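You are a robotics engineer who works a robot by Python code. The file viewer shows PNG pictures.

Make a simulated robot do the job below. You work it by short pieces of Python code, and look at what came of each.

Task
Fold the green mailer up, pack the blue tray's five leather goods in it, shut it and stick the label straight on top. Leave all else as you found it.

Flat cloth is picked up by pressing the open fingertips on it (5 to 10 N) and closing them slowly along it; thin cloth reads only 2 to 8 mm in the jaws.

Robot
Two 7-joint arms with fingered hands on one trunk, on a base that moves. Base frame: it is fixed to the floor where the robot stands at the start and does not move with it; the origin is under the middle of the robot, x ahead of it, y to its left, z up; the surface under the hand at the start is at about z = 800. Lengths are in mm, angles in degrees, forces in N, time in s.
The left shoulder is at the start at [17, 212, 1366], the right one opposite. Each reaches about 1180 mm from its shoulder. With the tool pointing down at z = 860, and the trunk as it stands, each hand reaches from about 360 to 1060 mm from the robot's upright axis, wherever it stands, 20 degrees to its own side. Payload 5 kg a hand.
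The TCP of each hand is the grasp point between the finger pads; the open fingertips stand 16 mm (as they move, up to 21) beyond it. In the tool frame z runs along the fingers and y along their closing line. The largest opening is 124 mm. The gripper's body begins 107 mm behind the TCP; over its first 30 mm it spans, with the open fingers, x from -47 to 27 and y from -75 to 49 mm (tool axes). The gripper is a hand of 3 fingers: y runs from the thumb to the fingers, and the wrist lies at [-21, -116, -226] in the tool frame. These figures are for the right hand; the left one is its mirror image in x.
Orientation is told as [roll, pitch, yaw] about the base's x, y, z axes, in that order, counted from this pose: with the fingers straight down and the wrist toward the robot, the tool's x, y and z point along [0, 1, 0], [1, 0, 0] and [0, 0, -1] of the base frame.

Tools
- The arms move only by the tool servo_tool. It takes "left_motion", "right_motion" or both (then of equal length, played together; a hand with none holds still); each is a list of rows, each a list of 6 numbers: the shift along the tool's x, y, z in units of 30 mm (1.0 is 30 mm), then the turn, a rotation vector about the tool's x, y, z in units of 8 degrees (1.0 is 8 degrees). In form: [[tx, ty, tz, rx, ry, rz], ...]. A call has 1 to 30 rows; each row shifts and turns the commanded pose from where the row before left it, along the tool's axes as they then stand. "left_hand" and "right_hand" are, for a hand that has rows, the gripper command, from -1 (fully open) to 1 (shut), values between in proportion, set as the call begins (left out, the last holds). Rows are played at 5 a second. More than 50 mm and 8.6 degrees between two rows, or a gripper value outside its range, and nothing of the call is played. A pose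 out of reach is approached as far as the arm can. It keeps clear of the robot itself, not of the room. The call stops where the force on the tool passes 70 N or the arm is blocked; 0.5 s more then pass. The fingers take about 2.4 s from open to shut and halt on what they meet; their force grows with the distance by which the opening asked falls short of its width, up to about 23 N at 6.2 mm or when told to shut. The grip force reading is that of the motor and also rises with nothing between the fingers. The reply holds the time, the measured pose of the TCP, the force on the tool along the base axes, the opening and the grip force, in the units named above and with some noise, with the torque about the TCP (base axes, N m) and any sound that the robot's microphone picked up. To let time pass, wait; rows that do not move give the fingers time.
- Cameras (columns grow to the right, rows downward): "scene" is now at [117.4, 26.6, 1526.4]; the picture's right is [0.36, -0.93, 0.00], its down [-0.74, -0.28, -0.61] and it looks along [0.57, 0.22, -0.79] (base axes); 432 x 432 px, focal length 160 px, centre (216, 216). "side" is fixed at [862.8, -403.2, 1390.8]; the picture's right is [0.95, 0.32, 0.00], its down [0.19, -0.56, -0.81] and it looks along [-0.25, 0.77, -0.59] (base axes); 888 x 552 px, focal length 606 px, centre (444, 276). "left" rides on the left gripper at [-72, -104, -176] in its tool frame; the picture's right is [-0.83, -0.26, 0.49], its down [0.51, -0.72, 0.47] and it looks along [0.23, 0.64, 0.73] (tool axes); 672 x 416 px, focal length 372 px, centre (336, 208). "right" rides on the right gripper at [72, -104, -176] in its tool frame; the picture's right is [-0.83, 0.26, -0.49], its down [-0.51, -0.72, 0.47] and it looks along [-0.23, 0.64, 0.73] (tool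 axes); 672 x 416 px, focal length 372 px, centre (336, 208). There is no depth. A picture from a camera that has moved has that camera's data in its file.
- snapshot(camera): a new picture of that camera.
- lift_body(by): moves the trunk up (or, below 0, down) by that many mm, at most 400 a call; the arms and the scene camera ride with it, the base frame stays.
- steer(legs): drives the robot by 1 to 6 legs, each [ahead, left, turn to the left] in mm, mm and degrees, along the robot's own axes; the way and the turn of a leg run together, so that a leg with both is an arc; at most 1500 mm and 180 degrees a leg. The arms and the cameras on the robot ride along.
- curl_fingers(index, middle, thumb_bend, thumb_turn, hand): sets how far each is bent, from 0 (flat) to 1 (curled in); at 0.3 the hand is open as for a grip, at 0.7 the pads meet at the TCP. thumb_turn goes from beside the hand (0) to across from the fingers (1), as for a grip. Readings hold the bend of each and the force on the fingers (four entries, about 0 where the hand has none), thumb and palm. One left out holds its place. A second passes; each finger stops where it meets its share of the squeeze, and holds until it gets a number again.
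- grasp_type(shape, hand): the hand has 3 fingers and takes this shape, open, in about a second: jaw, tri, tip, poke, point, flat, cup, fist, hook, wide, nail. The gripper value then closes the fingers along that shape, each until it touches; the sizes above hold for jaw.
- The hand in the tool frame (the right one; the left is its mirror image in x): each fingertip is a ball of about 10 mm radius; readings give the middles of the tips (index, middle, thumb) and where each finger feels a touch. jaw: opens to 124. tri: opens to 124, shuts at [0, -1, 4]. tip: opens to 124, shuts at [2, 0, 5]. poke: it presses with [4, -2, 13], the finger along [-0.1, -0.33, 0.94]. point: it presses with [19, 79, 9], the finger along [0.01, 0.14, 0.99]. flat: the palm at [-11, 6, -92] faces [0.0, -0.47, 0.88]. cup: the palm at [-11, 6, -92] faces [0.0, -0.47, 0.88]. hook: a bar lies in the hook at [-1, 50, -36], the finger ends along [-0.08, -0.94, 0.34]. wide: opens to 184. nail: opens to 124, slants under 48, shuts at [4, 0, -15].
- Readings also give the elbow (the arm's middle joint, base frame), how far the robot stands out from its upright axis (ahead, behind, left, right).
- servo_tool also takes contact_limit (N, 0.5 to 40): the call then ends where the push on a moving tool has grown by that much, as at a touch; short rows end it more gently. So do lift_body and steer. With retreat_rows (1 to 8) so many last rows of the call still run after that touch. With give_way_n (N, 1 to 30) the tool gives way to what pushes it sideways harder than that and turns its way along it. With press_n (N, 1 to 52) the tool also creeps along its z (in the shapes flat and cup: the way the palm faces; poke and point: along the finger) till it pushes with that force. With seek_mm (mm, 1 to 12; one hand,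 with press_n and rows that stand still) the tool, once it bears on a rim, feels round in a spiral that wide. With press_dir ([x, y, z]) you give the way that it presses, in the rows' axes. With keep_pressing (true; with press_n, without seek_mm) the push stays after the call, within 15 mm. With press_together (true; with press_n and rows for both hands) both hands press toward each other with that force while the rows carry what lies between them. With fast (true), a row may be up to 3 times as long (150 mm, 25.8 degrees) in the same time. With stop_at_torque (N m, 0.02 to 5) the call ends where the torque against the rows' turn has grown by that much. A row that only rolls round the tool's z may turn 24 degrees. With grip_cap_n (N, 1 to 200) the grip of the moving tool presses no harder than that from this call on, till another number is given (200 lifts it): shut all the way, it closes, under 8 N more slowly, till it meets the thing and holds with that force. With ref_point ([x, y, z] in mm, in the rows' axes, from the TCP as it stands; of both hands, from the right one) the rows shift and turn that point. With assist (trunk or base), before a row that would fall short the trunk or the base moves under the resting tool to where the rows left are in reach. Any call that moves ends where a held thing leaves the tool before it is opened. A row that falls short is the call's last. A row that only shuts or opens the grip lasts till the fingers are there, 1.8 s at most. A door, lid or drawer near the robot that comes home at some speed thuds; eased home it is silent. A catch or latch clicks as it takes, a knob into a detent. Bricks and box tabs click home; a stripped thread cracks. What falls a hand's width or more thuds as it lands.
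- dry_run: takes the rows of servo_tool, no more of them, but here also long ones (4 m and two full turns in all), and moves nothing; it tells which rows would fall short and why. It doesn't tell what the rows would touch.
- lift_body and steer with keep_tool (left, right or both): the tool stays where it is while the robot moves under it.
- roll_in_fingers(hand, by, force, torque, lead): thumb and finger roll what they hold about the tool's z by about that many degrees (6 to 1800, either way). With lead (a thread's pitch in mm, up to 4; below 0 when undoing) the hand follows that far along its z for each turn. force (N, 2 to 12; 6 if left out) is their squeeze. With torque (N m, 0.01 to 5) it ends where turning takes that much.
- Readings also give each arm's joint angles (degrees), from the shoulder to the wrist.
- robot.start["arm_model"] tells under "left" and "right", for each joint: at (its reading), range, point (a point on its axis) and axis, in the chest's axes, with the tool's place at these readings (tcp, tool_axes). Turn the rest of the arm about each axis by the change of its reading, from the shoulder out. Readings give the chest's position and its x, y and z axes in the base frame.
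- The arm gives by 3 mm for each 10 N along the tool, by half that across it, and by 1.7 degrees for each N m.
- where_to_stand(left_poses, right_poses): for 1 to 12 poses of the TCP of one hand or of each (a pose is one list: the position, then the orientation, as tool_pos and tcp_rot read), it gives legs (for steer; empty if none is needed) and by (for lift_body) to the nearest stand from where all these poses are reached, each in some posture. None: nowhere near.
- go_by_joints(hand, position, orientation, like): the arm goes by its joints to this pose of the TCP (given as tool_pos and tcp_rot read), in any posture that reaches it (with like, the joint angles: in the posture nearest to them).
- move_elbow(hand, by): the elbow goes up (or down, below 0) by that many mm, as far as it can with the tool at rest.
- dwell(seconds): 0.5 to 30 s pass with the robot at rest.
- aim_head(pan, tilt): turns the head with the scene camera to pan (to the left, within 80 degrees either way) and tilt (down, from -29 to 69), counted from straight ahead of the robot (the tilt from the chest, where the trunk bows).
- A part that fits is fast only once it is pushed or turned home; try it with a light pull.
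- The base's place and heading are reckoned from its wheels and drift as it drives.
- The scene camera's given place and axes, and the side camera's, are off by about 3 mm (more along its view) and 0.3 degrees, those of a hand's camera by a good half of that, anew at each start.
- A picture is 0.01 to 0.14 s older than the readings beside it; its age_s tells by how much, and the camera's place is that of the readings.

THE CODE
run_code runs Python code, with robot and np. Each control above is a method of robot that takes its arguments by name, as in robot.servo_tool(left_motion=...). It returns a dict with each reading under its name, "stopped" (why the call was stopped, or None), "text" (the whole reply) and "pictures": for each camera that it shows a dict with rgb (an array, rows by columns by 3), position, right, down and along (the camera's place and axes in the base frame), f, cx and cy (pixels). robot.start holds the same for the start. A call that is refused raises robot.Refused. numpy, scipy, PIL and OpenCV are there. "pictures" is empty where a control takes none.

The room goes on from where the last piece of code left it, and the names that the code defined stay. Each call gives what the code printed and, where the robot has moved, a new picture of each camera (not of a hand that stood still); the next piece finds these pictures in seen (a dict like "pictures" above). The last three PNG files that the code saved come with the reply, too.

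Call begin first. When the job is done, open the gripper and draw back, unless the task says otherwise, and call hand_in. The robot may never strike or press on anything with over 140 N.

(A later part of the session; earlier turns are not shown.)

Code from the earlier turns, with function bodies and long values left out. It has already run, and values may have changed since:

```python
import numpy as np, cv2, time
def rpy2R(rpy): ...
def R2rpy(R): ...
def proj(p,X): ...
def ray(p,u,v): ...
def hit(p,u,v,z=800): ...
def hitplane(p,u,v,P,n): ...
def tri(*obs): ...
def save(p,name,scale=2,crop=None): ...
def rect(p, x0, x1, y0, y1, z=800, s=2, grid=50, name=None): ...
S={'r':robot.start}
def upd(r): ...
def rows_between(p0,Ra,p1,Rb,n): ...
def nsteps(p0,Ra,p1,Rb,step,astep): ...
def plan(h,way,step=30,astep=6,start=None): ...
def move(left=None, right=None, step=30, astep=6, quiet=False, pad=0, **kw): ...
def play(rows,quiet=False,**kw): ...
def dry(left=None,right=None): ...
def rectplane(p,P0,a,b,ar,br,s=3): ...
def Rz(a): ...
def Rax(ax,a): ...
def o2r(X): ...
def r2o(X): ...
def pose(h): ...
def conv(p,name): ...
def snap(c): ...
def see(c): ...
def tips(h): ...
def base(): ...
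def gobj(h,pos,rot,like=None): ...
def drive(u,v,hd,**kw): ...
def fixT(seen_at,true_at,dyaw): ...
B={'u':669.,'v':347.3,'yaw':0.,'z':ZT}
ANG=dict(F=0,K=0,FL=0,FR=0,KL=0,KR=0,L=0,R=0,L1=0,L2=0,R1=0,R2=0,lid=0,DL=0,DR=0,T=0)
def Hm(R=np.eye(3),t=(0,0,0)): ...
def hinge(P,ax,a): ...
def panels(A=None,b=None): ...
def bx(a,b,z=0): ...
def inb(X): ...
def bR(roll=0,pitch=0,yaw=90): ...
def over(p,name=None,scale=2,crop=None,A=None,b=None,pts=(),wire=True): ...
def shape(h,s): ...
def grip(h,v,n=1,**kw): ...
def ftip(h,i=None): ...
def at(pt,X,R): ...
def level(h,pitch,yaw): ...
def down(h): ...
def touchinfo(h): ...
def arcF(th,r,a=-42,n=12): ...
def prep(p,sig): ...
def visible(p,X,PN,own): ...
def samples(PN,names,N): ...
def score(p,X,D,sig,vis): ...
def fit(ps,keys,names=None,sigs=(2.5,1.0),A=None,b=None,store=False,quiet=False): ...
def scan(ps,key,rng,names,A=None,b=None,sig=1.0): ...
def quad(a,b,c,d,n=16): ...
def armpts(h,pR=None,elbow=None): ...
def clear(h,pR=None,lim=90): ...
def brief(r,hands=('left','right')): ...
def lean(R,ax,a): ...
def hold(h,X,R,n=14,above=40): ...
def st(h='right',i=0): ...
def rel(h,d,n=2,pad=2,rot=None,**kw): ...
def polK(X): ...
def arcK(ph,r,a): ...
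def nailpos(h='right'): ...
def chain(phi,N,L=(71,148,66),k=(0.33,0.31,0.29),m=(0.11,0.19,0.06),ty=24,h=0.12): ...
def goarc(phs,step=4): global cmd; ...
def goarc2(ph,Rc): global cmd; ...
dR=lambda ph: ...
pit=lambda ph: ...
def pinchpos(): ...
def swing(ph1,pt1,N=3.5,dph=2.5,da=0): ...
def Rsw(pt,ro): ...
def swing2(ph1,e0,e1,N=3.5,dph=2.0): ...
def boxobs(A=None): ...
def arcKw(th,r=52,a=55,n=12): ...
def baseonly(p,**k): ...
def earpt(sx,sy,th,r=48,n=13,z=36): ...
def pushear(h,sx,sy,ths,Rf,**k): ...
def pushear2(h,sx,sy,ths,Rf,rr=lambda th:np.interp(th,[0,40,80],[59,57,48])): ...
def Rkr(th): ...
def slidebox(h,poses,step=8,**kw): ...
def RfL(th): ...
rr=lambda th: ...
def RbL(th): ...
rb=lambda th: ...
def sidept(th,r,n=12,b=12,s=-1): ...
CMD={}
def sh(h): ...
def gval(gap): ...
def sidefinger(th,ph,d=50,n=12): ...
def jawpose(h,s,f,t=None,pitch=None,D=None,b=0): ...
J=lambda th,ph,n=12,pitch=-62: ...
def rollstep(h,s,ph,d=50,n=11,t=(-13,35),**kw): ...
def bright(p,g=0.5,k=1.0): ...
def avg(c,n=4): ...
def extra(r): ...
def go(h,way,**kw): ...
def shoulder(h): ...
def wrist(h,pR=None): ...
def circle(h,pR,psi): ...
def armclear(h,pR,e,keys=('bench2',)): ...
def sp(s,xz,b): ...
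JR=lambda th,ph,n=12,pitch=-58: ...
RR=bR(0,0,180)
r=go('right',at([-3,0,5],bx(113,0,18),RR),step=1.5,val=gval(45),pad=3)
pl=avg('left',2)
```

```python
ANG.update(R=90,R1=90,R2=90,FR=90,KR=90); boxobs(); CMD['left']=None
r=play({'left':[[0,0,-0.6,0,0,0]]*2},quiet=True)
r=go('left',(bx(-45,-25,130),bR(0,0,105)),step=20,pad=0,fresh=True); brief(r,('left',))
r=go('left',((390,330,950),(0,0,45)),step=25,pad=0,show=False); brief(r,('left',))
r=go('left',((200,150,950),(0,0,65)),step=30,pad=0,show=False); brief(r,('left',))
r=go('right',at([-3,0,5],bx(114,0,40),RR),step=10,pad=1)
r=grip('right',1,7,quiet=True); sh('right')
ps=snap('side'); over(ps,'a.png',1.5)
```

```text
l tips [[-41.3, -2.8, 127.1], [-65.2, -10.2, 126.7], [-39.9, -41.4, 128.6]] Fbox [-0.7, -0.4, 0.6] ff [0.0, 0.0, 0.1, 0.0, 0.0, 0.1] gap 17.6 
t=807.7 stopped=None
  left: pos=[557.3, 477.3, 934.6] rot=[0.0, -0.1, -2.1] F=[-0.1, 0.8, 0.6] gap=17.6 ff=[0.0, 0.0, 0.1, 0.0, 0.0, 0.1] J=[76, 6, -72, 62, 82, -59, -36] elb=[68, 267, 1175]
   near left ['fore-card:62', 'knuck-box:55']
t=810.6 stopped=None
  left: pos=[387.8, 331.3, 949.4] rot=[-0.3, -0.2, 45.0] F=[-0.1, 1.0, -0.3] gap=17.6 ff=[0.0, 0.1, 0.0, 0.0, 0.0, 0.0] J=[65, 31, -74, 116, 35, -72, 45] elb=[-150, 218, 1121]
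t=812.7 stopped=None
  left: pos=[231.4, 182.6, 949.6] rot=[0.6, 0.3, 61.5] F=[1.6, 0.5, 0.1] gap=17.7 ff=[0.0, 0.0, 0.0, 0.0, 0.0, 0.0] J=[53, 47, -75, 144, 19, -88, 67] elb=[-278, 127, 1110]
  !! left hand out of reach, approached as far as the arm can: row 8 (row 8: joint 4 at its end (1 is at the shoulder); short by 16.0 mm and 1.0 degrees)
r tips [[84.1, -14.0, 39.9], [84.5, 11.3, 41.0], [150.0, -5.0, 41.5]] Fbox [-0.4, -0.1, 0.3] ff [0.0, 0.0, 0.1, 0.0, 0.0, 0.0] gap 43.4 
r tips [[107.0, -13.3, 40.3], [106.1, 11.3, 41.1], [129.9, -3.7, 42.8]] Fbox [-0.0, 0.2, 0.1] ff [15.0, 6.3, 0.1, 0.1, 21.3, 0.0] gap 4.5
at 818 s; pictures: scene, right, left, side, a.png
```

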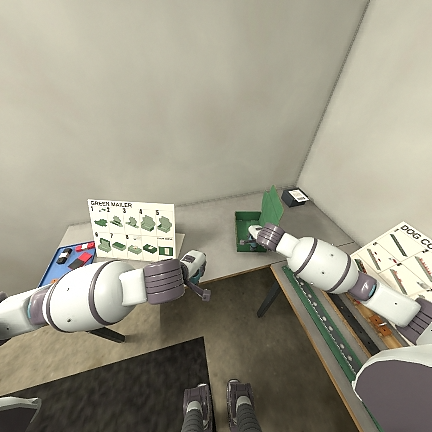

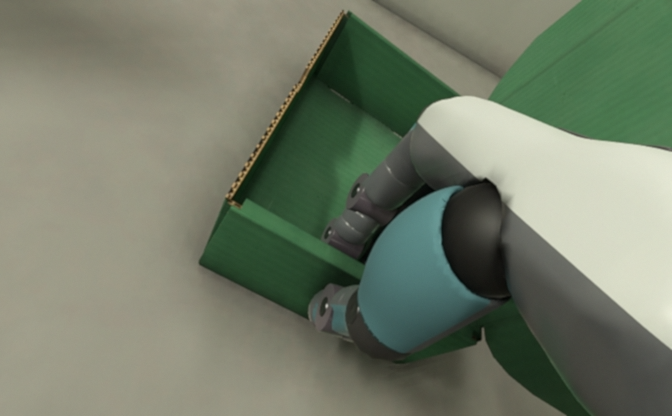

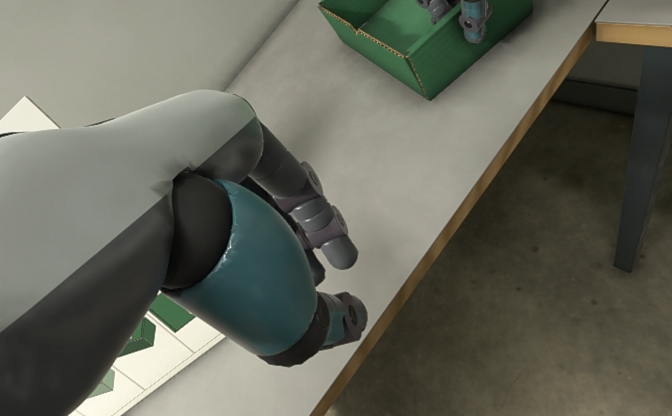

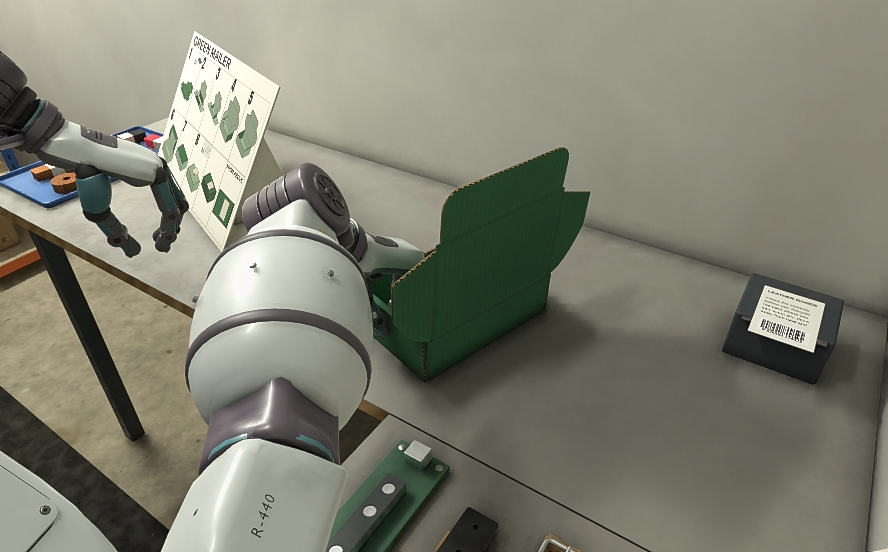

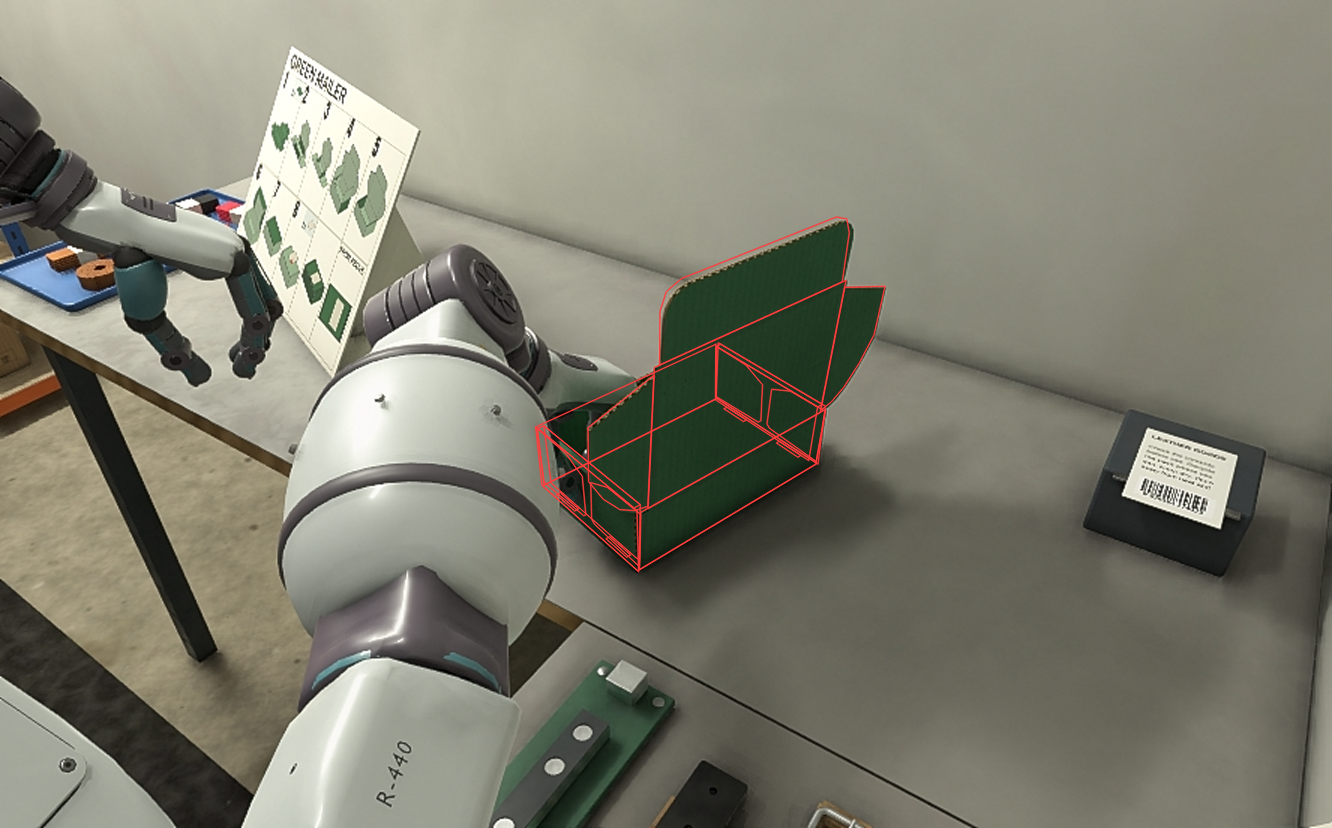

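```python
q=inb(pose('right')[0]); d=Rz(B['yaw'])@np.array([q[0]-114.5,0,0]); B['u']+=d[0]; B['v']+=d[1]
for t in [(530,420,-70),(460,385,-35),(395,348,-9)]:
    r=slidebox('right',[t],step=12)
    if r['stopped']: break
ps=snap('side'); pl=snap('left'); pr=snap('right')
nm=['base','F','K','L','R','L1','R1','lid','DL','DR']
A,b1=fit([pl,pr],['u','v','yaw'],nm,sigs=(4,2,0.8)); over(pl,'a.png',1.5,b=b1)
```

```text
t=821.9 stopped=None
  right: pos=[566.5, 311.6, 850.3] rot=[-0.1, -0.2, 110.0] F=[-0.7, 0.9, 0.0] gap=4.1 ff=[14.5, 6.9, 0.0, 0.1, 21.5, 0.1] J=[38, 60, -51, 112, 48, -47, 18] elb=[839, -174, 1144]
   near right ['palm-box:-25']
t=825.3 stopped=None
  right: pos=[550.5, 318.2, 849.5] rot=[0.5, -0.4, 144.9] F=[-0.2, 0.5, 0.3] gap=3.2 ff=[15.3, 5.0, 0.0, 0.1, 20.2, 0.0] J=[47, 58, -56, 102, 84, -50, -36] elb=[835, -135, 1153]
   near right ['wrist-box:9']
t=828.1 stopped=None
  right: pos=[506.8, 326.8, 850.6] rot=[0.5, -0.1, 170.7] F=[0.2, 0.1, -0.4] gap=3.5 ff=[15.5, 5.7, 0.1, 0.0, 21.1, 0.0] J=[53, 50, -58, 96, 93, -64, -62] elb=[804, -72, 1134]
   near right ['wrist-box:1']
fit ['left', 'right'] {'u': 398.5, 'v': 354.6, 'yaw': -12.0} 746
at 828 s; pictures: scene, right, side, a.png
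```

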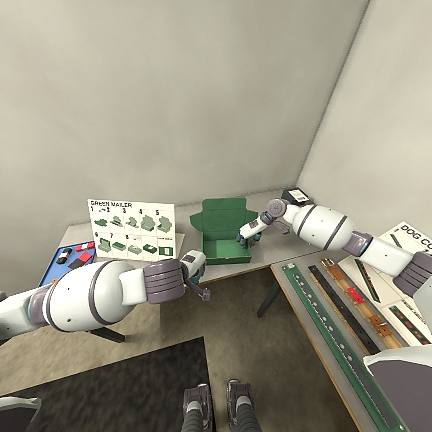

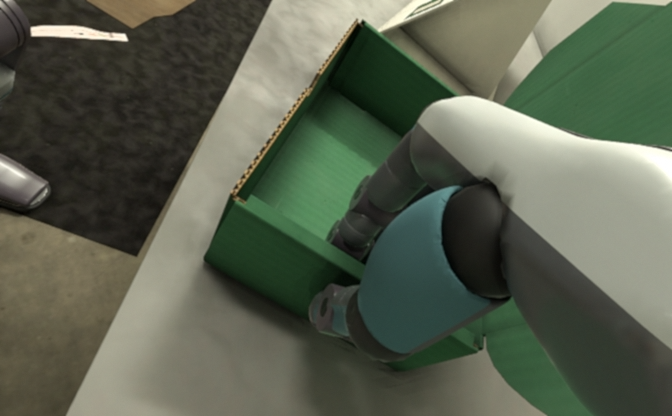

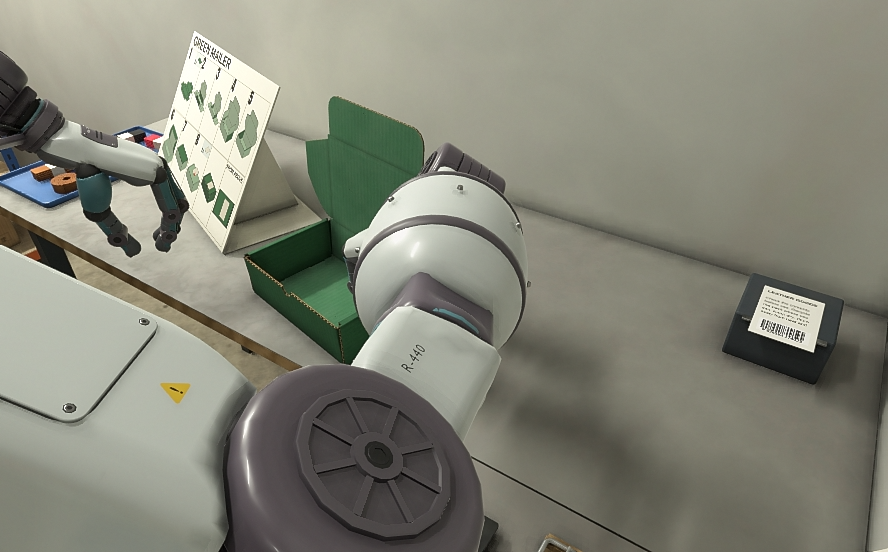

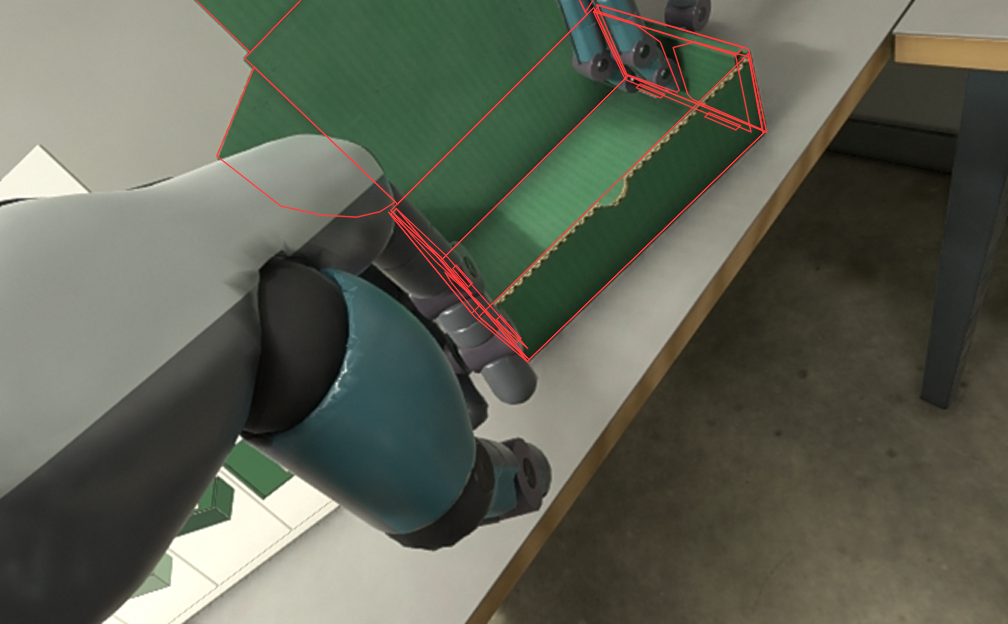

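```python
B.update(b1); boxobs()
r=grip('right',gval(40),5,quiet=True); CMD.clear()
p,R=pose('right')
r=go('right',(p+[0,0,75],R),step=15,pad=0,contact_limit=5)
r=go('right',[((570,250,960),(0,0,140)),((630,200,985),(0,0,100))],step=25,pad=0,show=False); brief(r)
r=upd(robot.aim_head(pan=35,tilt=60)); pc=snap('scene'); save(pc,'a.png',2.2)
ps=snap('side'); A,b1=fit([ps],['u','v','yaw'],nm,sigs=(2,0.8))
```

```text
r tips [[80.9, -13.7, 116.2], [79.8, 10.2, 116.9], [140.6, -3.5, 118.7]] Fbox [0.2, -0.7, -0.2] ff [0.1, 0.1, 0.0, 0.0, 0.0, 0.1] gap 39.9 
t=838.1 stopped=None
  left: pos=[231.0, 182.0, 951.0] rot=[0.6, 0.4, 61.4] F=[0.3, -0.1, -0.7] gap=17.7 ff=[0.1, 0.0, 0.1, 0.0, 0.0, 0.0] J=[53, 47, -75, 144, 19, -88, 67] elb=[-275, 130, 1108]
  right: pos=[631.5, 199.0, 985.8] rot=[-0.1, -0.1, 100.3] F=[-0.2, 0.3, -0.5] gap=40.1 ff=[0.0, 0.0, 0.1, 0.0, 0.0, 0.1] J=[39, 87, -50, 132, 51, -44, 37] elb=[897, -279, 1330]
fit ['side'] {'u': 398.2, 'v': 348.4, 'yaw': -10.7} 19
at 840 s; pictures: scene, right, side, a.png
```

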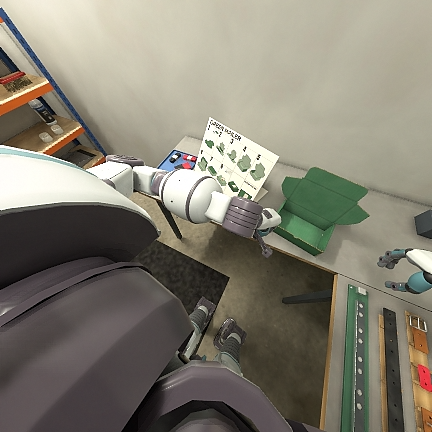

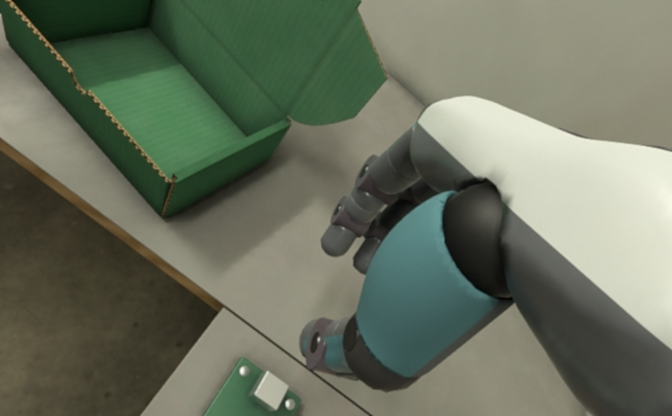

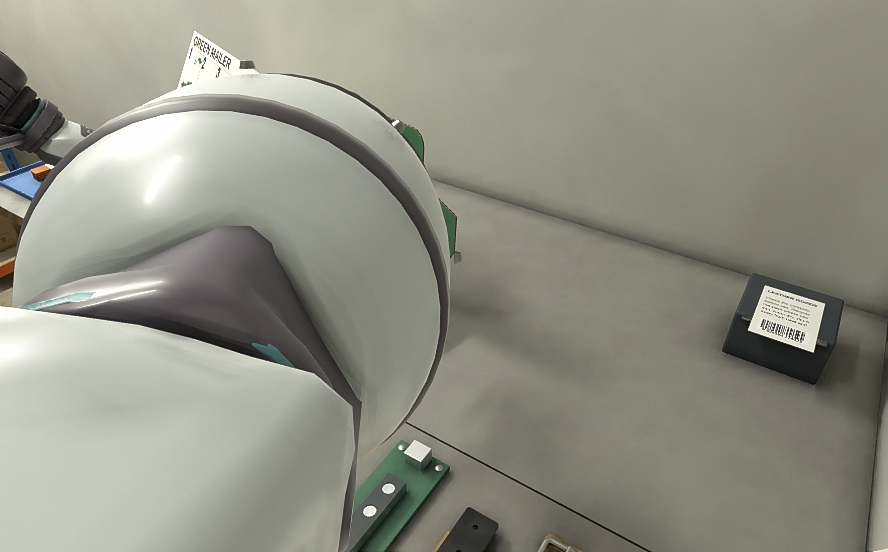

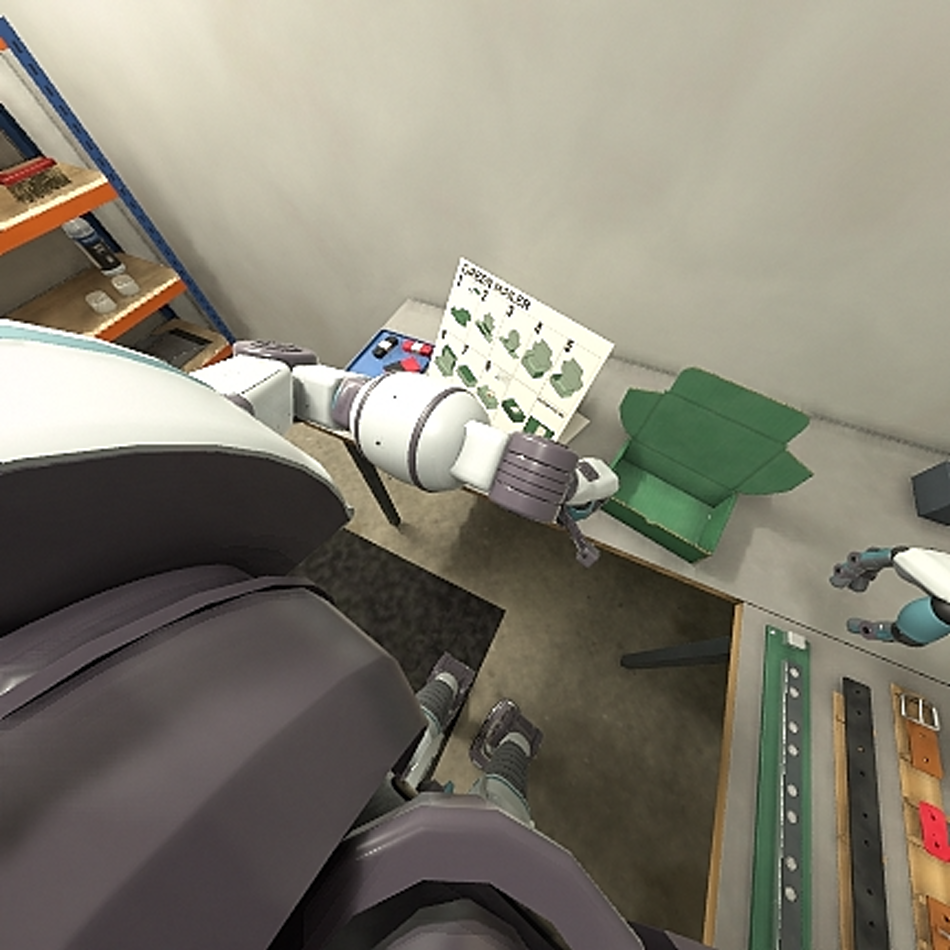

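```python
r=upd(robot.move_elbow(hand='right',by=-230)); brief(r,('right',))
r=drive(10,-300,90,keep_tool='right'); CMD.clear()
r=upd(robot.aim_head(pan=5,tilt=42))
ps=snap('side'); pc=snap('scene'); pr=snap('right')
A,b1=fit([ps],['u','v','yaw'],nm,sigs=(2,0.8)); A,b2=fit([pr],['u','v','yaw'],nm,sigs=(5,2,0.8))
over(pc,'a.png',2.4); over(pr,'b.png',1.3,b=b2)
```

```text
t=842.6 stopped=None
  right: pos=[631.7, 198.4, 986.8] rot=[0.1, -0.2, 100.2] F=[-0.3, 0.0, 0.4] gap=40.1 ff=[0.0, 0.0, 0.0, 0.1, 0.0, 0.1] J=[1, 55, 5, 132, 52, -72, 12] elb=[808, -318, 1091]
t=849.2 stopped=None
  left: pos=[-35.7, 100.6, 951.5] rot=[0.5, 0.5, 70.7] F=[0.5, 0.7, 0.4] gap=17.7 ff=[0.0, 0.0, 0.0, 0.1, 0.0, 0.0] J=[53, 47, -75, 144, 19, -88, 67] elb=[-528, -38, 1110]
  right: pos=[637.0, 195.8, 984.9] rot=[-0.1, -0.2, 99.7] F=[0.7, -0.1, -0.1] gap=40.1 ff=[0.0, 0.0, 0.1, 0.0, 0.0, 0.0] J=[-10, 57, 31, 106, 69, -67, -13] elb=[629, -346, 1125]
base (array([  10.34926932, -302.22097184]), np.float64(89.60000000000001))
fit ['side'] {'u': 398.8, 'v': 353.2, 'yaw': -11.6} 274
fit ['right'] {'u': 403.7, 'v': 354.6, 'yaw': -12.1} 463
at 851 s; pictures: scene, right, left, side, a.png, b.png
```

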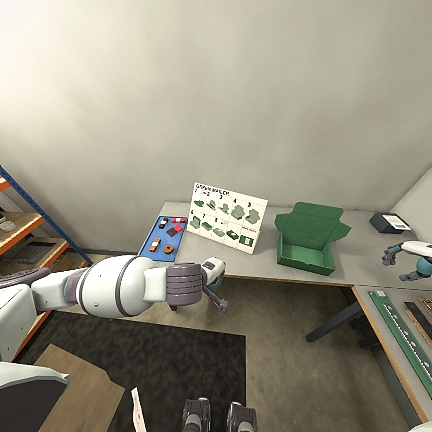

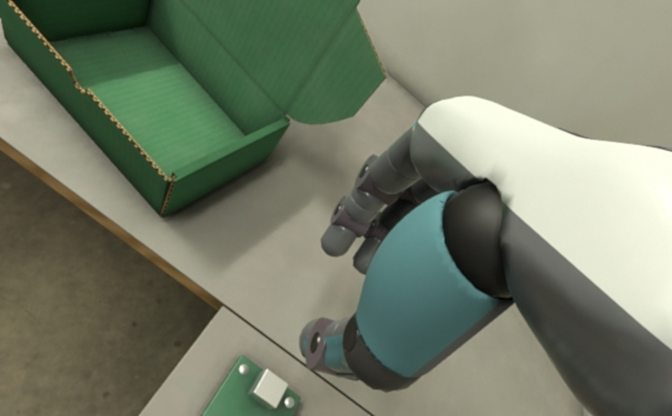

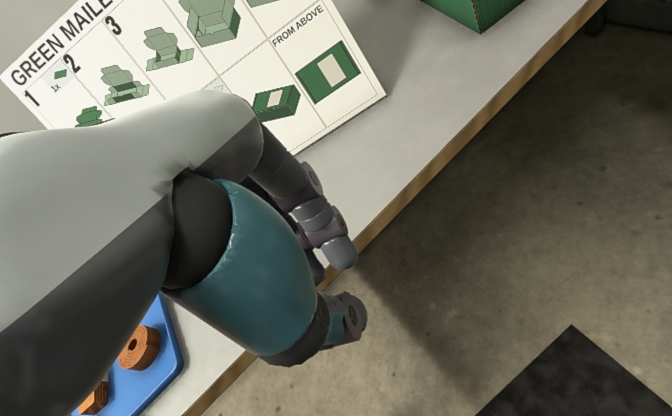

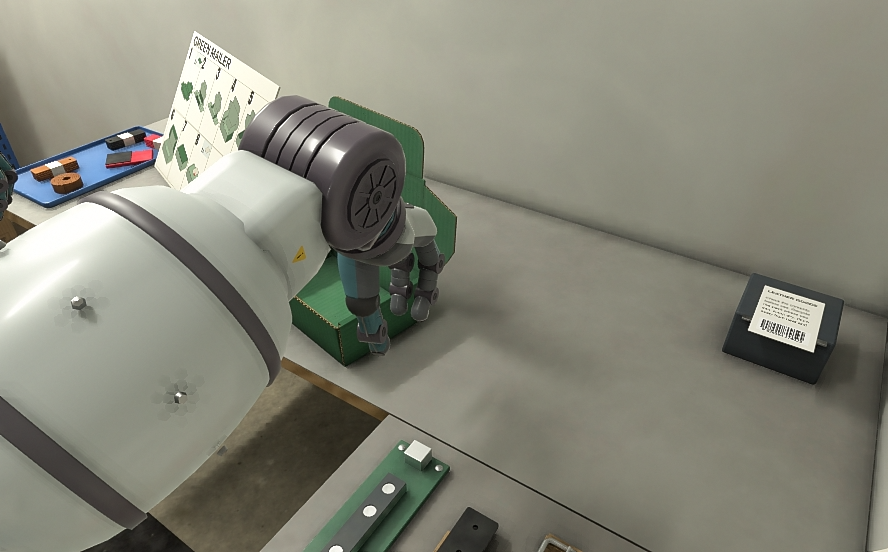

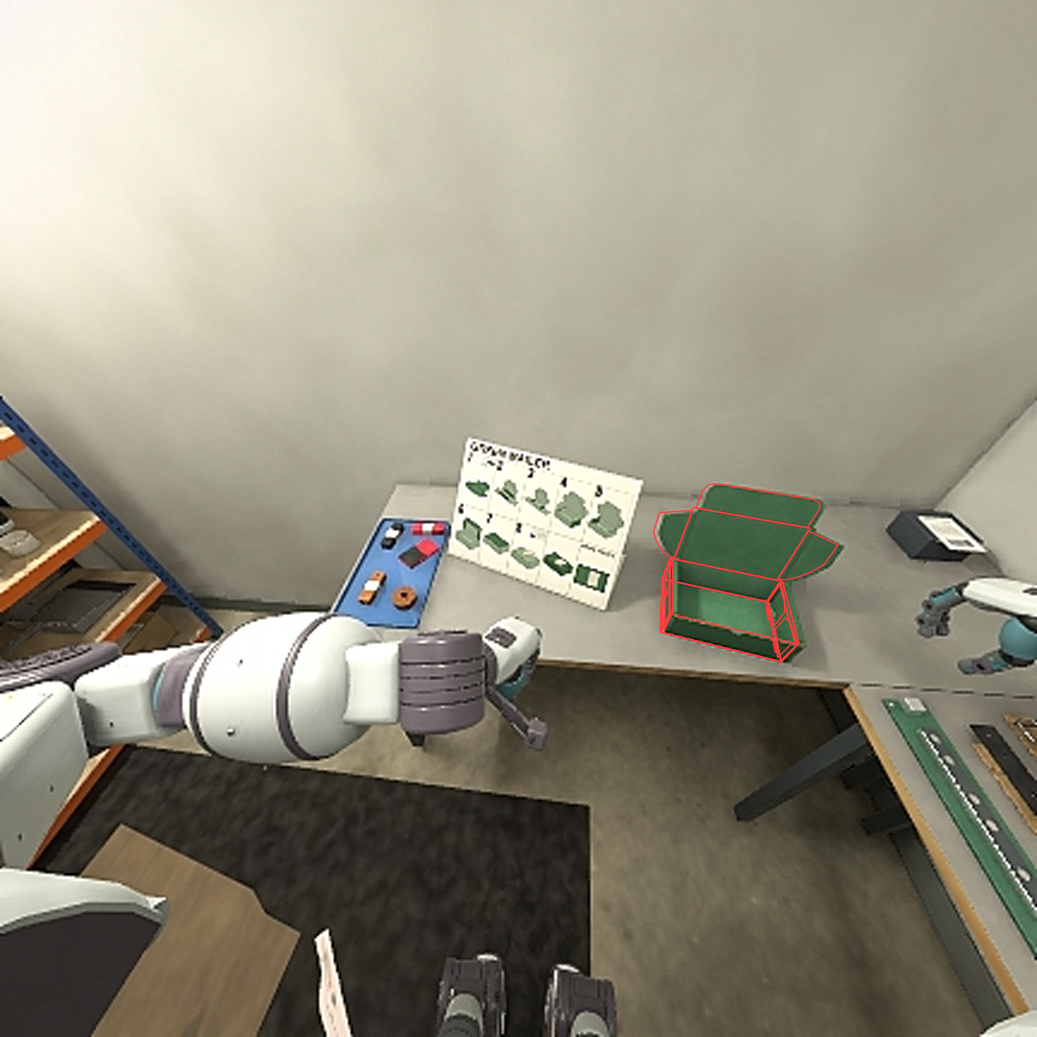

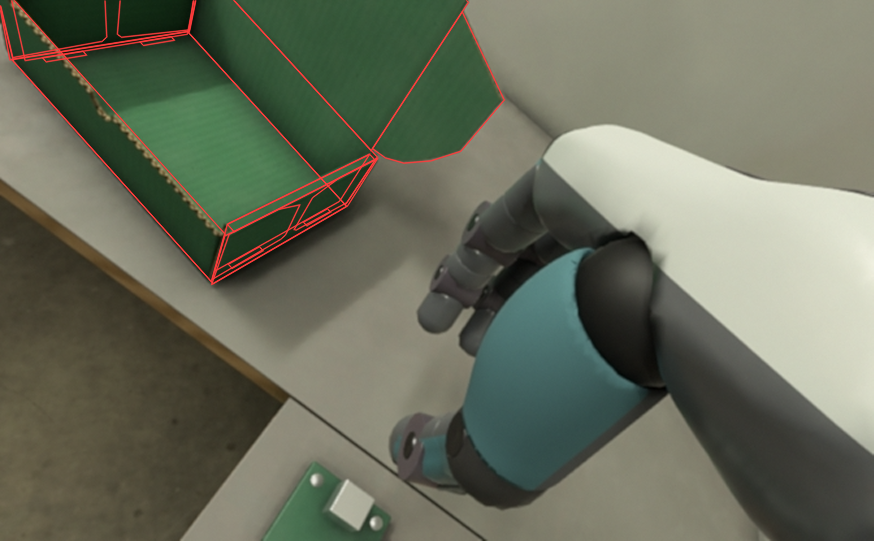

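```python
fixT((403.7,354.6),(398.7,353.7),0.3); B.update(u=398.7,v=353.7,yaw=-11.8); boxobs()
r=go('left',[((-250,220,960),(0,0,85)),((-450,290,950),(0,10,95))],step=35,pad=1,val=gval(70),show=False); brief(r,('left',))
P1=avg('left',2); save(P1,'a.png',1.8)
r=go('left',((-470,470,950),(0,10,95)),step=35,pad=1,show=False); brief(r,('left',))
P2=avg('left',2); save(P2,'b.png',1.8)
ps=snap('side'); save(ps,'c.png',6,crop=(0,110,180,220))
```

```text
t=854.0 stopped=None
  left: pos=[-451.7, 289.0, 949.1] rot=[-0.2, 9.8, 94.8] F=[-0.5, 0.6, 1.0] gap=66.8 ff=[0.0, 0.1, 0.0, 0.1, 0.1, 0.0] J=[58, 77, -63, 110, 58, -58, 44] elb=[-666, -174, 1286]
Traceback (most recent call last):
  File "code124", line 3, in <module>
    P1=avg('left',2); save(P1,'a.png',1.8)
                      ~~~~^^^^^^^^^^^^^^^^
TypeError: Cannot handle this data type: (1, 1, 3), <f8
at 854 s; pictures: scene, left, side
```

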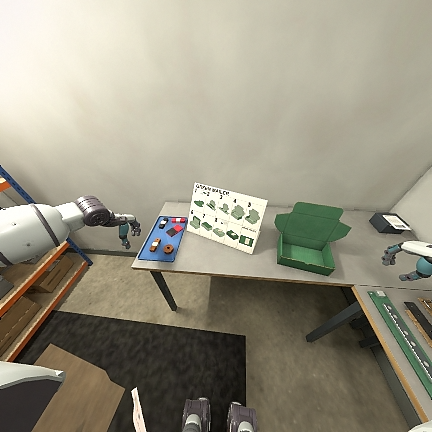

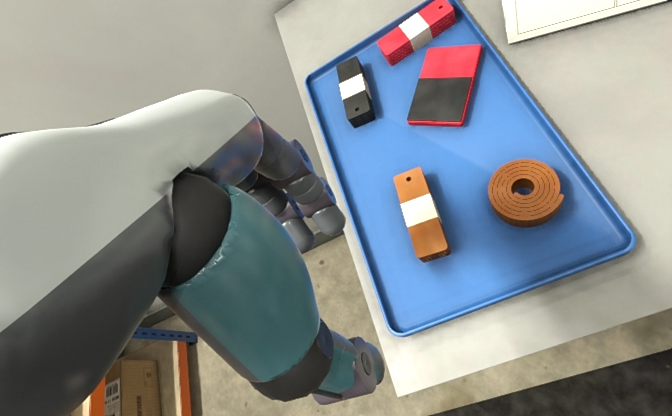

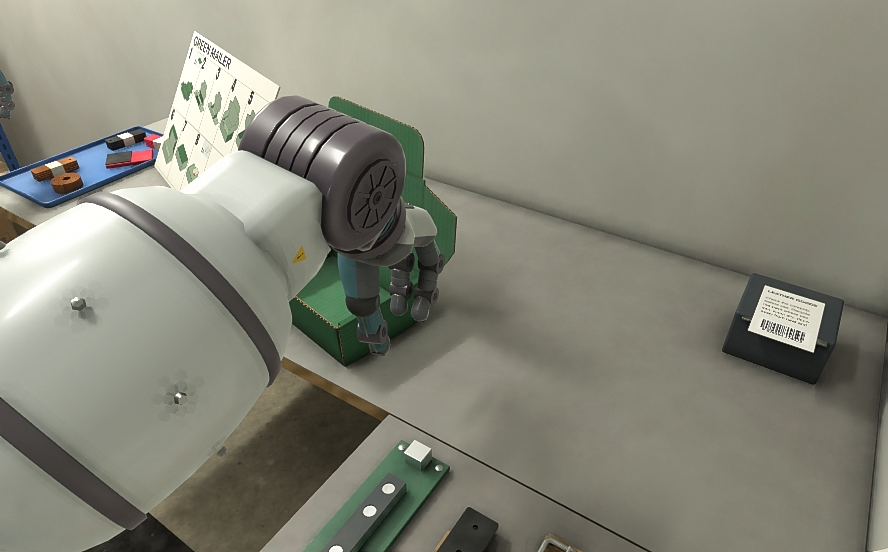

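```python
def avg(c,n=4):
    ps=[snap(c) for _ in range(n)]; q=dict(ps[0]); q['rgb']=np.mean([np.asarray(p['rgb'],float) for p in ps],0).round().astype(np.uint8); return q
pc=see('scene'); print('rack foot',hit(pc,90,263,0).round(),hit(pc,10,362,0).round(), hit(pc,10,362,100).round())
P1=avg('left',2); save(P1,'a.png',2.6,crop=(290,0,672,350))
r=go('left',((-445,440,925),(0,12,95)),step=35,pad=1,show=False); brief(r,('left',))
P2=avg('left',2); save(P2,'b.png',2.6,crop=(290,0,672,416))
```

```text
rack foot [-1440.   655.     0.] [-1478.  -147.     0.] [-1382.  -148.   100.]
t=855.7 stopped=None
  left: pos=[-442.8, 439.0, 925.0] rot=[0.0, 11.9, 95.1] F=[-0.6, 0.7, -1.0] gap=66.9 ff=[0.0, 0.0, 0.1, 0.1, 0.1, 0.1] J=[66, 58, -62, 85, 60, -63, 31] elb=[-599, -49, 1217]
at 856 s; pictures: scene, left, side, a.png, b.png
```

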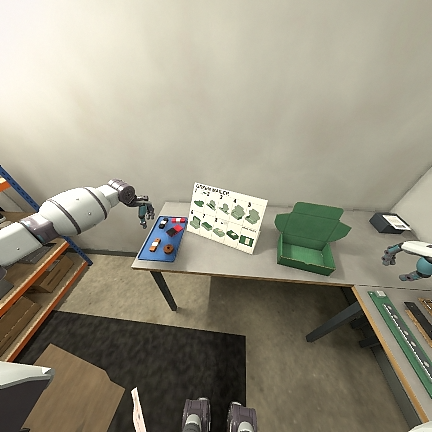

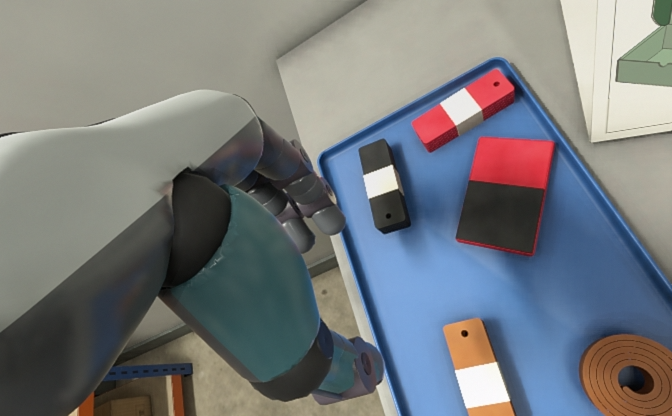

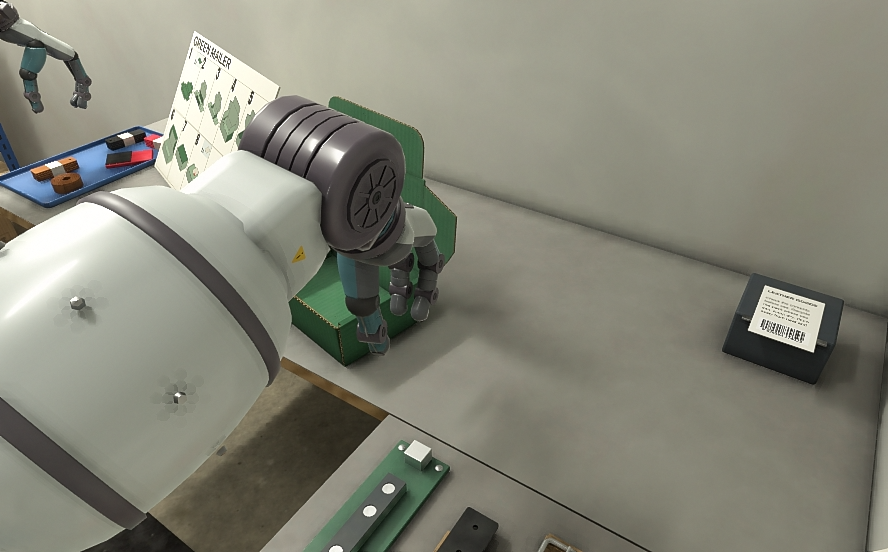

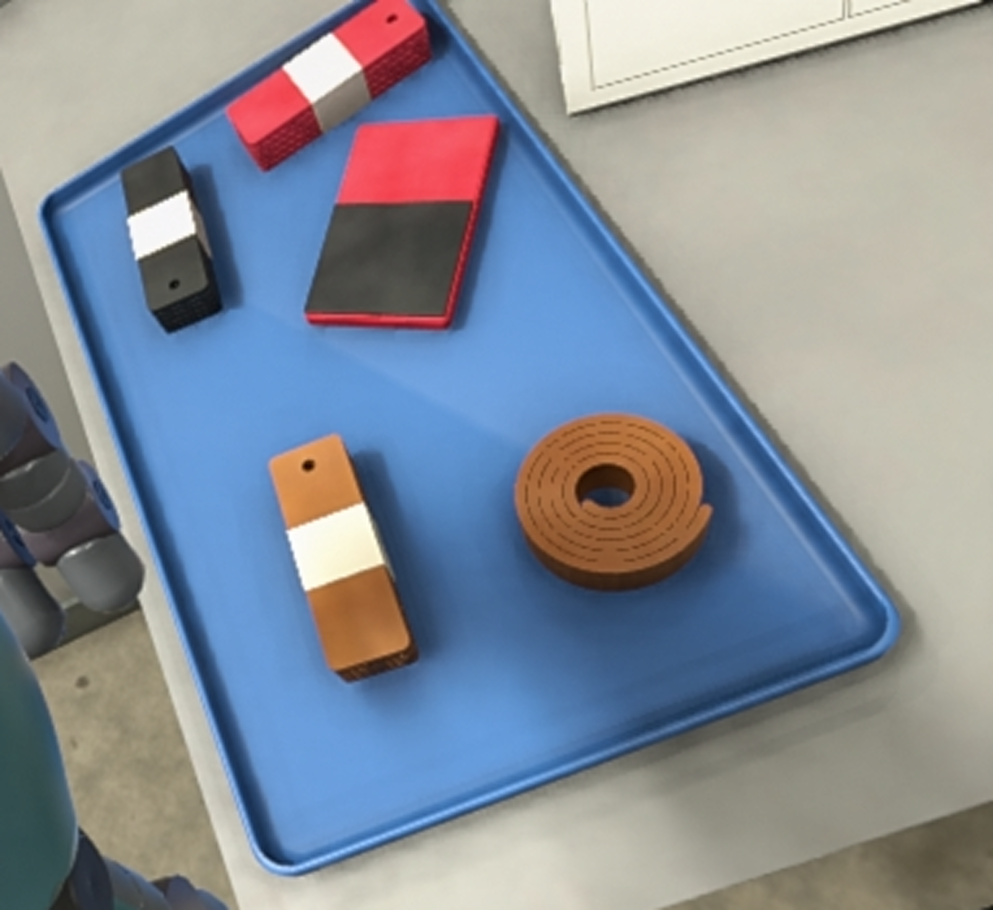

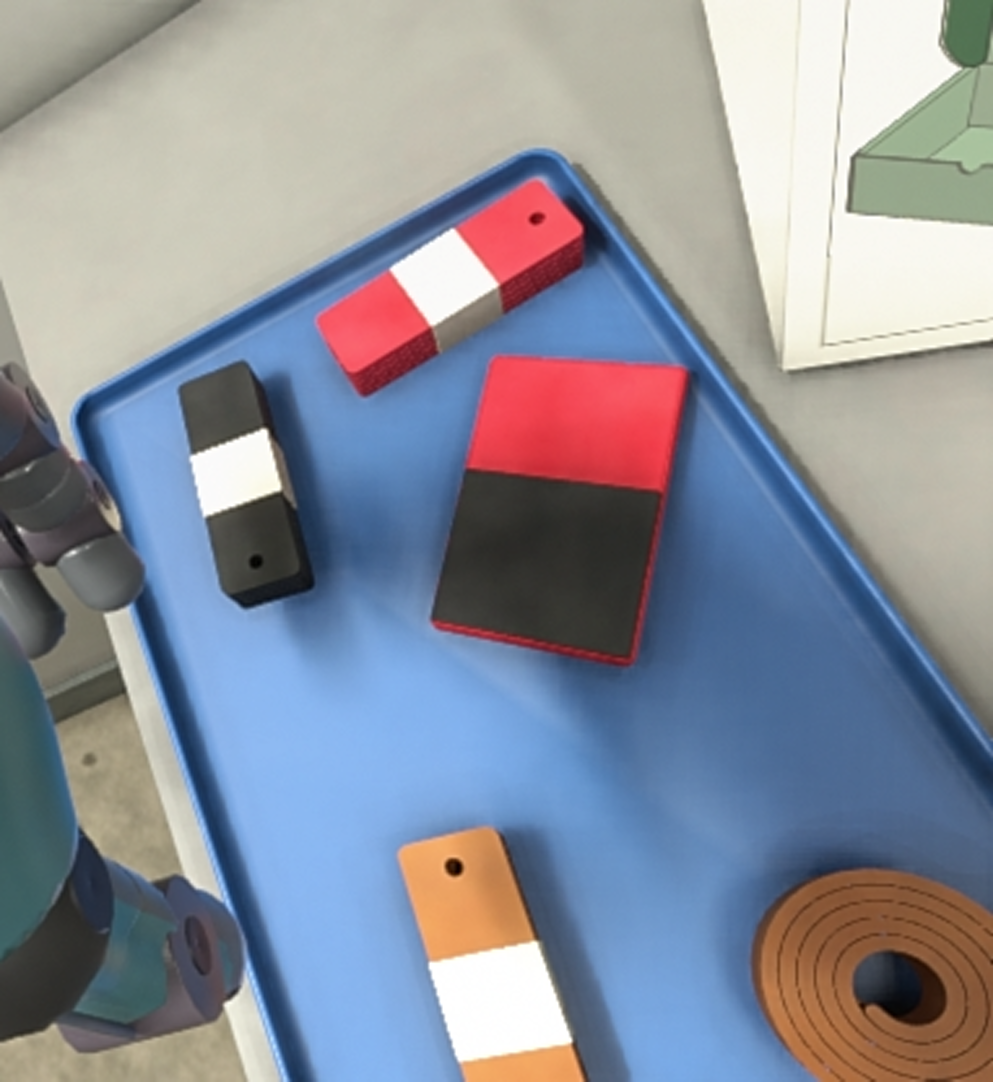

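```python
c=lambda x,y:(290+x/2.6,y/2.6)
def T2(n,a,b):
    X,e=tri((P1,*c(*a)),(P2,*c(*b))); print(n,X.round(1),np.round(e,1)); return X
T2('tan hole',(308,465),(454,867)); T2('black hole',(174,285),(255,561)); T2('red hole',(392,19),(537,218))
T2('tan band tl',(286,529),(429,964)); T2('tan band tr',(364,503),(538,941)); T2('tan band bl',(305,590),(456,1062))
T2('wal tl',(357,125),(492,356)); T2('wal tr',(498,116),(688,367)); T2('wal bl',(305,311),(432,620)); T2('wal br',(449,317),(632,656)); T2('wal mid l',(335,203),(466,469)); T2('wal mid r',(472,201),(661,491))
T2('wal bottom br',(450,328),(633,665))
T2('roll end',(584,503),(866,1007)); T2('red band',(282,67),(391,268)); T2('red band2',(331,32),(454,229)); T2('red band3 low',(322,132),(438,352)); T2('blk band',(126,216),(190,457))
T2('card',(569,114),(784,372)); T2('tray corner',(40,205),(74,408))
rect(P1,-480,-230,240,620,z=822,s=3,name='a.png'); rect(P2,-480,-230,340,640,z=822,s=3,name='b.png')
```

```text
tan hole [-397.2  398.8  825.5] [0.4 0.4]
black hole [-417.   509.1  822.6] [0.2 0.2]
red hole [-286.6  577.4  822.1] [0.6 0.6]
tan band tl [-413.5  378.1  827.9] [0.4 0.4]
tan band tr [-385.1  375.2  825.3] [0.6 0.6]
tan band bl [-416.5  354.5  826.3] [0. 0.]
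wal tl [-319.4  543.   813.8] [0.7 0.7]
wal tr [-272.9  510.1  811.5] [0.8 0.8]
wal bl [-373.6  468.2  815.9] [0.3 0.3]
wal br [-328.   436.4  811.4] [0.3 0.3]
wal mid l [-343.4  509.1  816.4] [0.2 0.2]
wal mid r [-299.   476.7  814.7] [0.8 0.8]
wal bottom br [-328.7  434.8  806.8] [0.6 0.6]
roll end [-324.2  341.6  825.1] [0.5 0.5]
red band [-334.2  587.   823.4] [0.8 0.8]
red band2 [-310.2  587.9  824.5] [0.4 0.4]
red band3 low [-332.1  558.7  805.1] [0.3 0.3]
blk band [-423.7  553.9  828. ] [0.3 0.3]
card [-250.8  497.7  805.9] [0.6 0.6]
tray corner [-464.4  609.6  811.5] [0.3 0.3]
at 856 s; pictures: a.png, b.png
```

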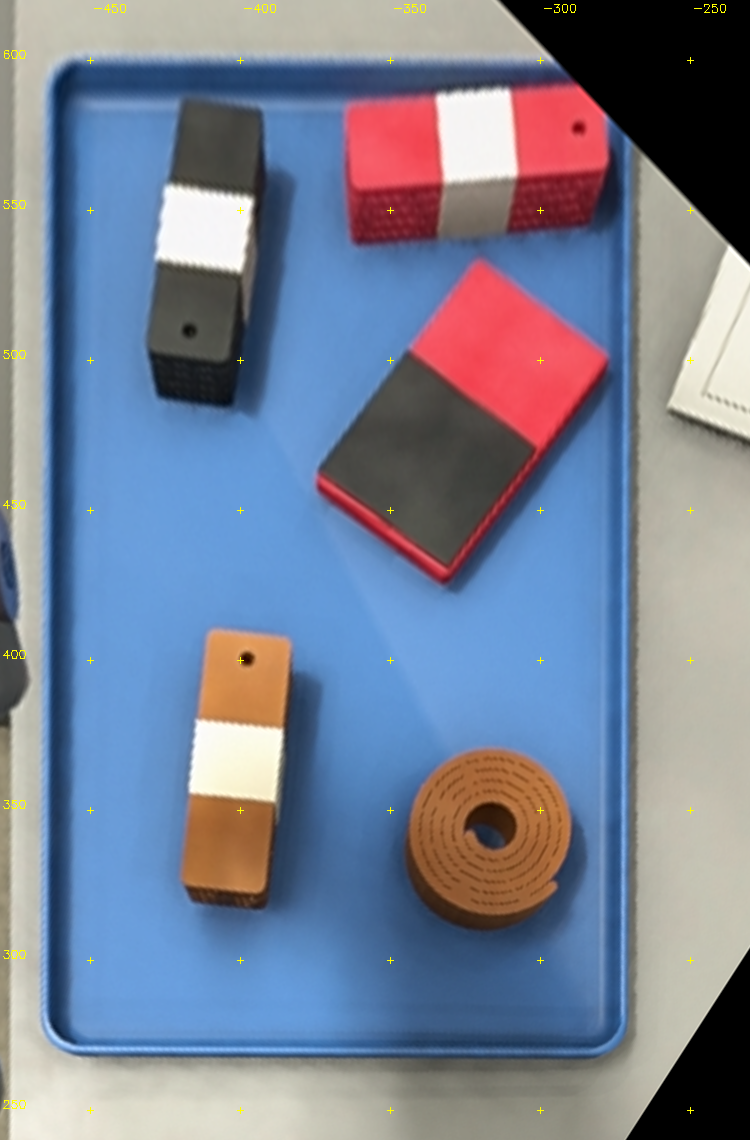

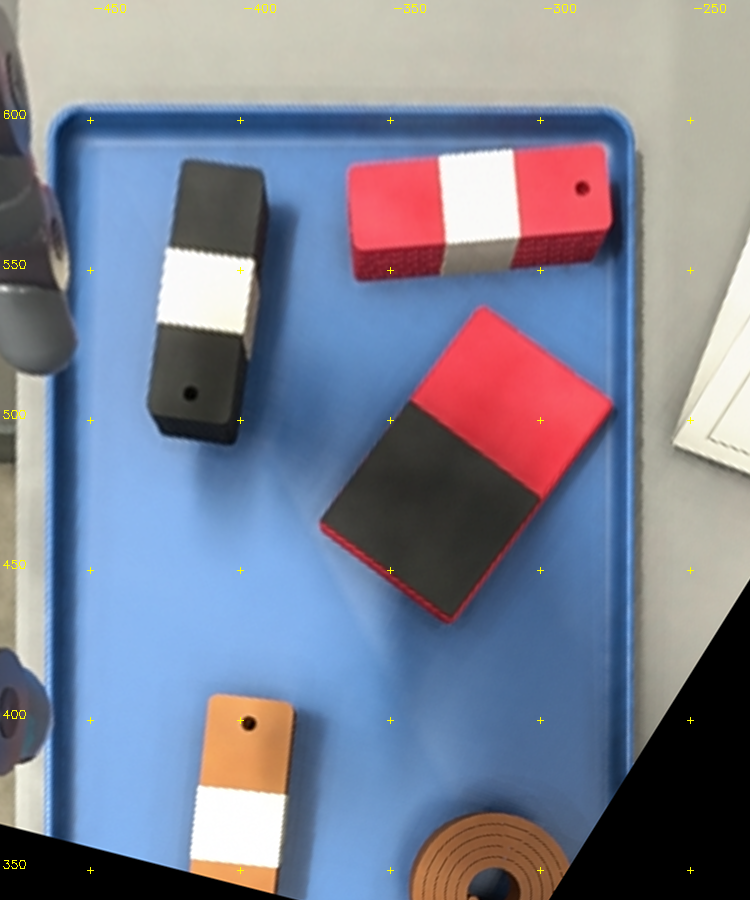

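```python
G={'red':dict(c=(-320.7,574),yaw=95,w=29,z=817.5),'black':dict(c=(-411.5,542.5),yaw=172.6,w=29,z=816.5),'wallet':dict(c=(-323.5,489.4),yaw=143.5,w=56.5,z=815),
   'roll':dict(c=(-317,343),yaw=90,w=55,z=817),'tan':dict(c=(-401,366),yaw=174.7,w=29,z=817)}
r=go('right',((660,230,990),(0,0,120)),step=25,pad=0,show=False)
def pickpose(n,z=None,yaw=None):
    g=G[n]; return at([2.5,0,5],(*g['c'],g['z'] if z is None else z),rpy2R((0,0,g['yaw'] if yaw is None else yaw)))
def tr(h): print(' tips',tips(h).round(1).tolist(),'gap',S['r'][h+'_finger_gap'],'ff',S['r'][h+'_finger forces'],'F',(S['TR']@S['r'].get(h+'_mean force',S['r'][h+'_ft_force'])).round(1),S['r']['stopped'] or '',clear(h,lim=60))
r=go('left',[pickpose('red',z=905),pickpose('red',z=850)],step=25,pad=2,val=gval(39),show=False); tr('left')
pl=snap('left'); save(pl,'a.png',2.6,crop=(250,100,600,416))
rect(pl,-400,-250,500,630,z=823,s=5,grid=20,name='b.png')
```

```text
tips [[-315.2, 603.6, 848.5], [-339.3, 600.3, 849.0], [-318.0, 543.3, 850.2]] gap 37.7 ff [0.1, 0.1, 0.0, 0.0, 0.0, 0.0] F [-0.3  0.  -0.1]  []
at 861 s; pictures: scene, right, left, side, a.png, b.png
```

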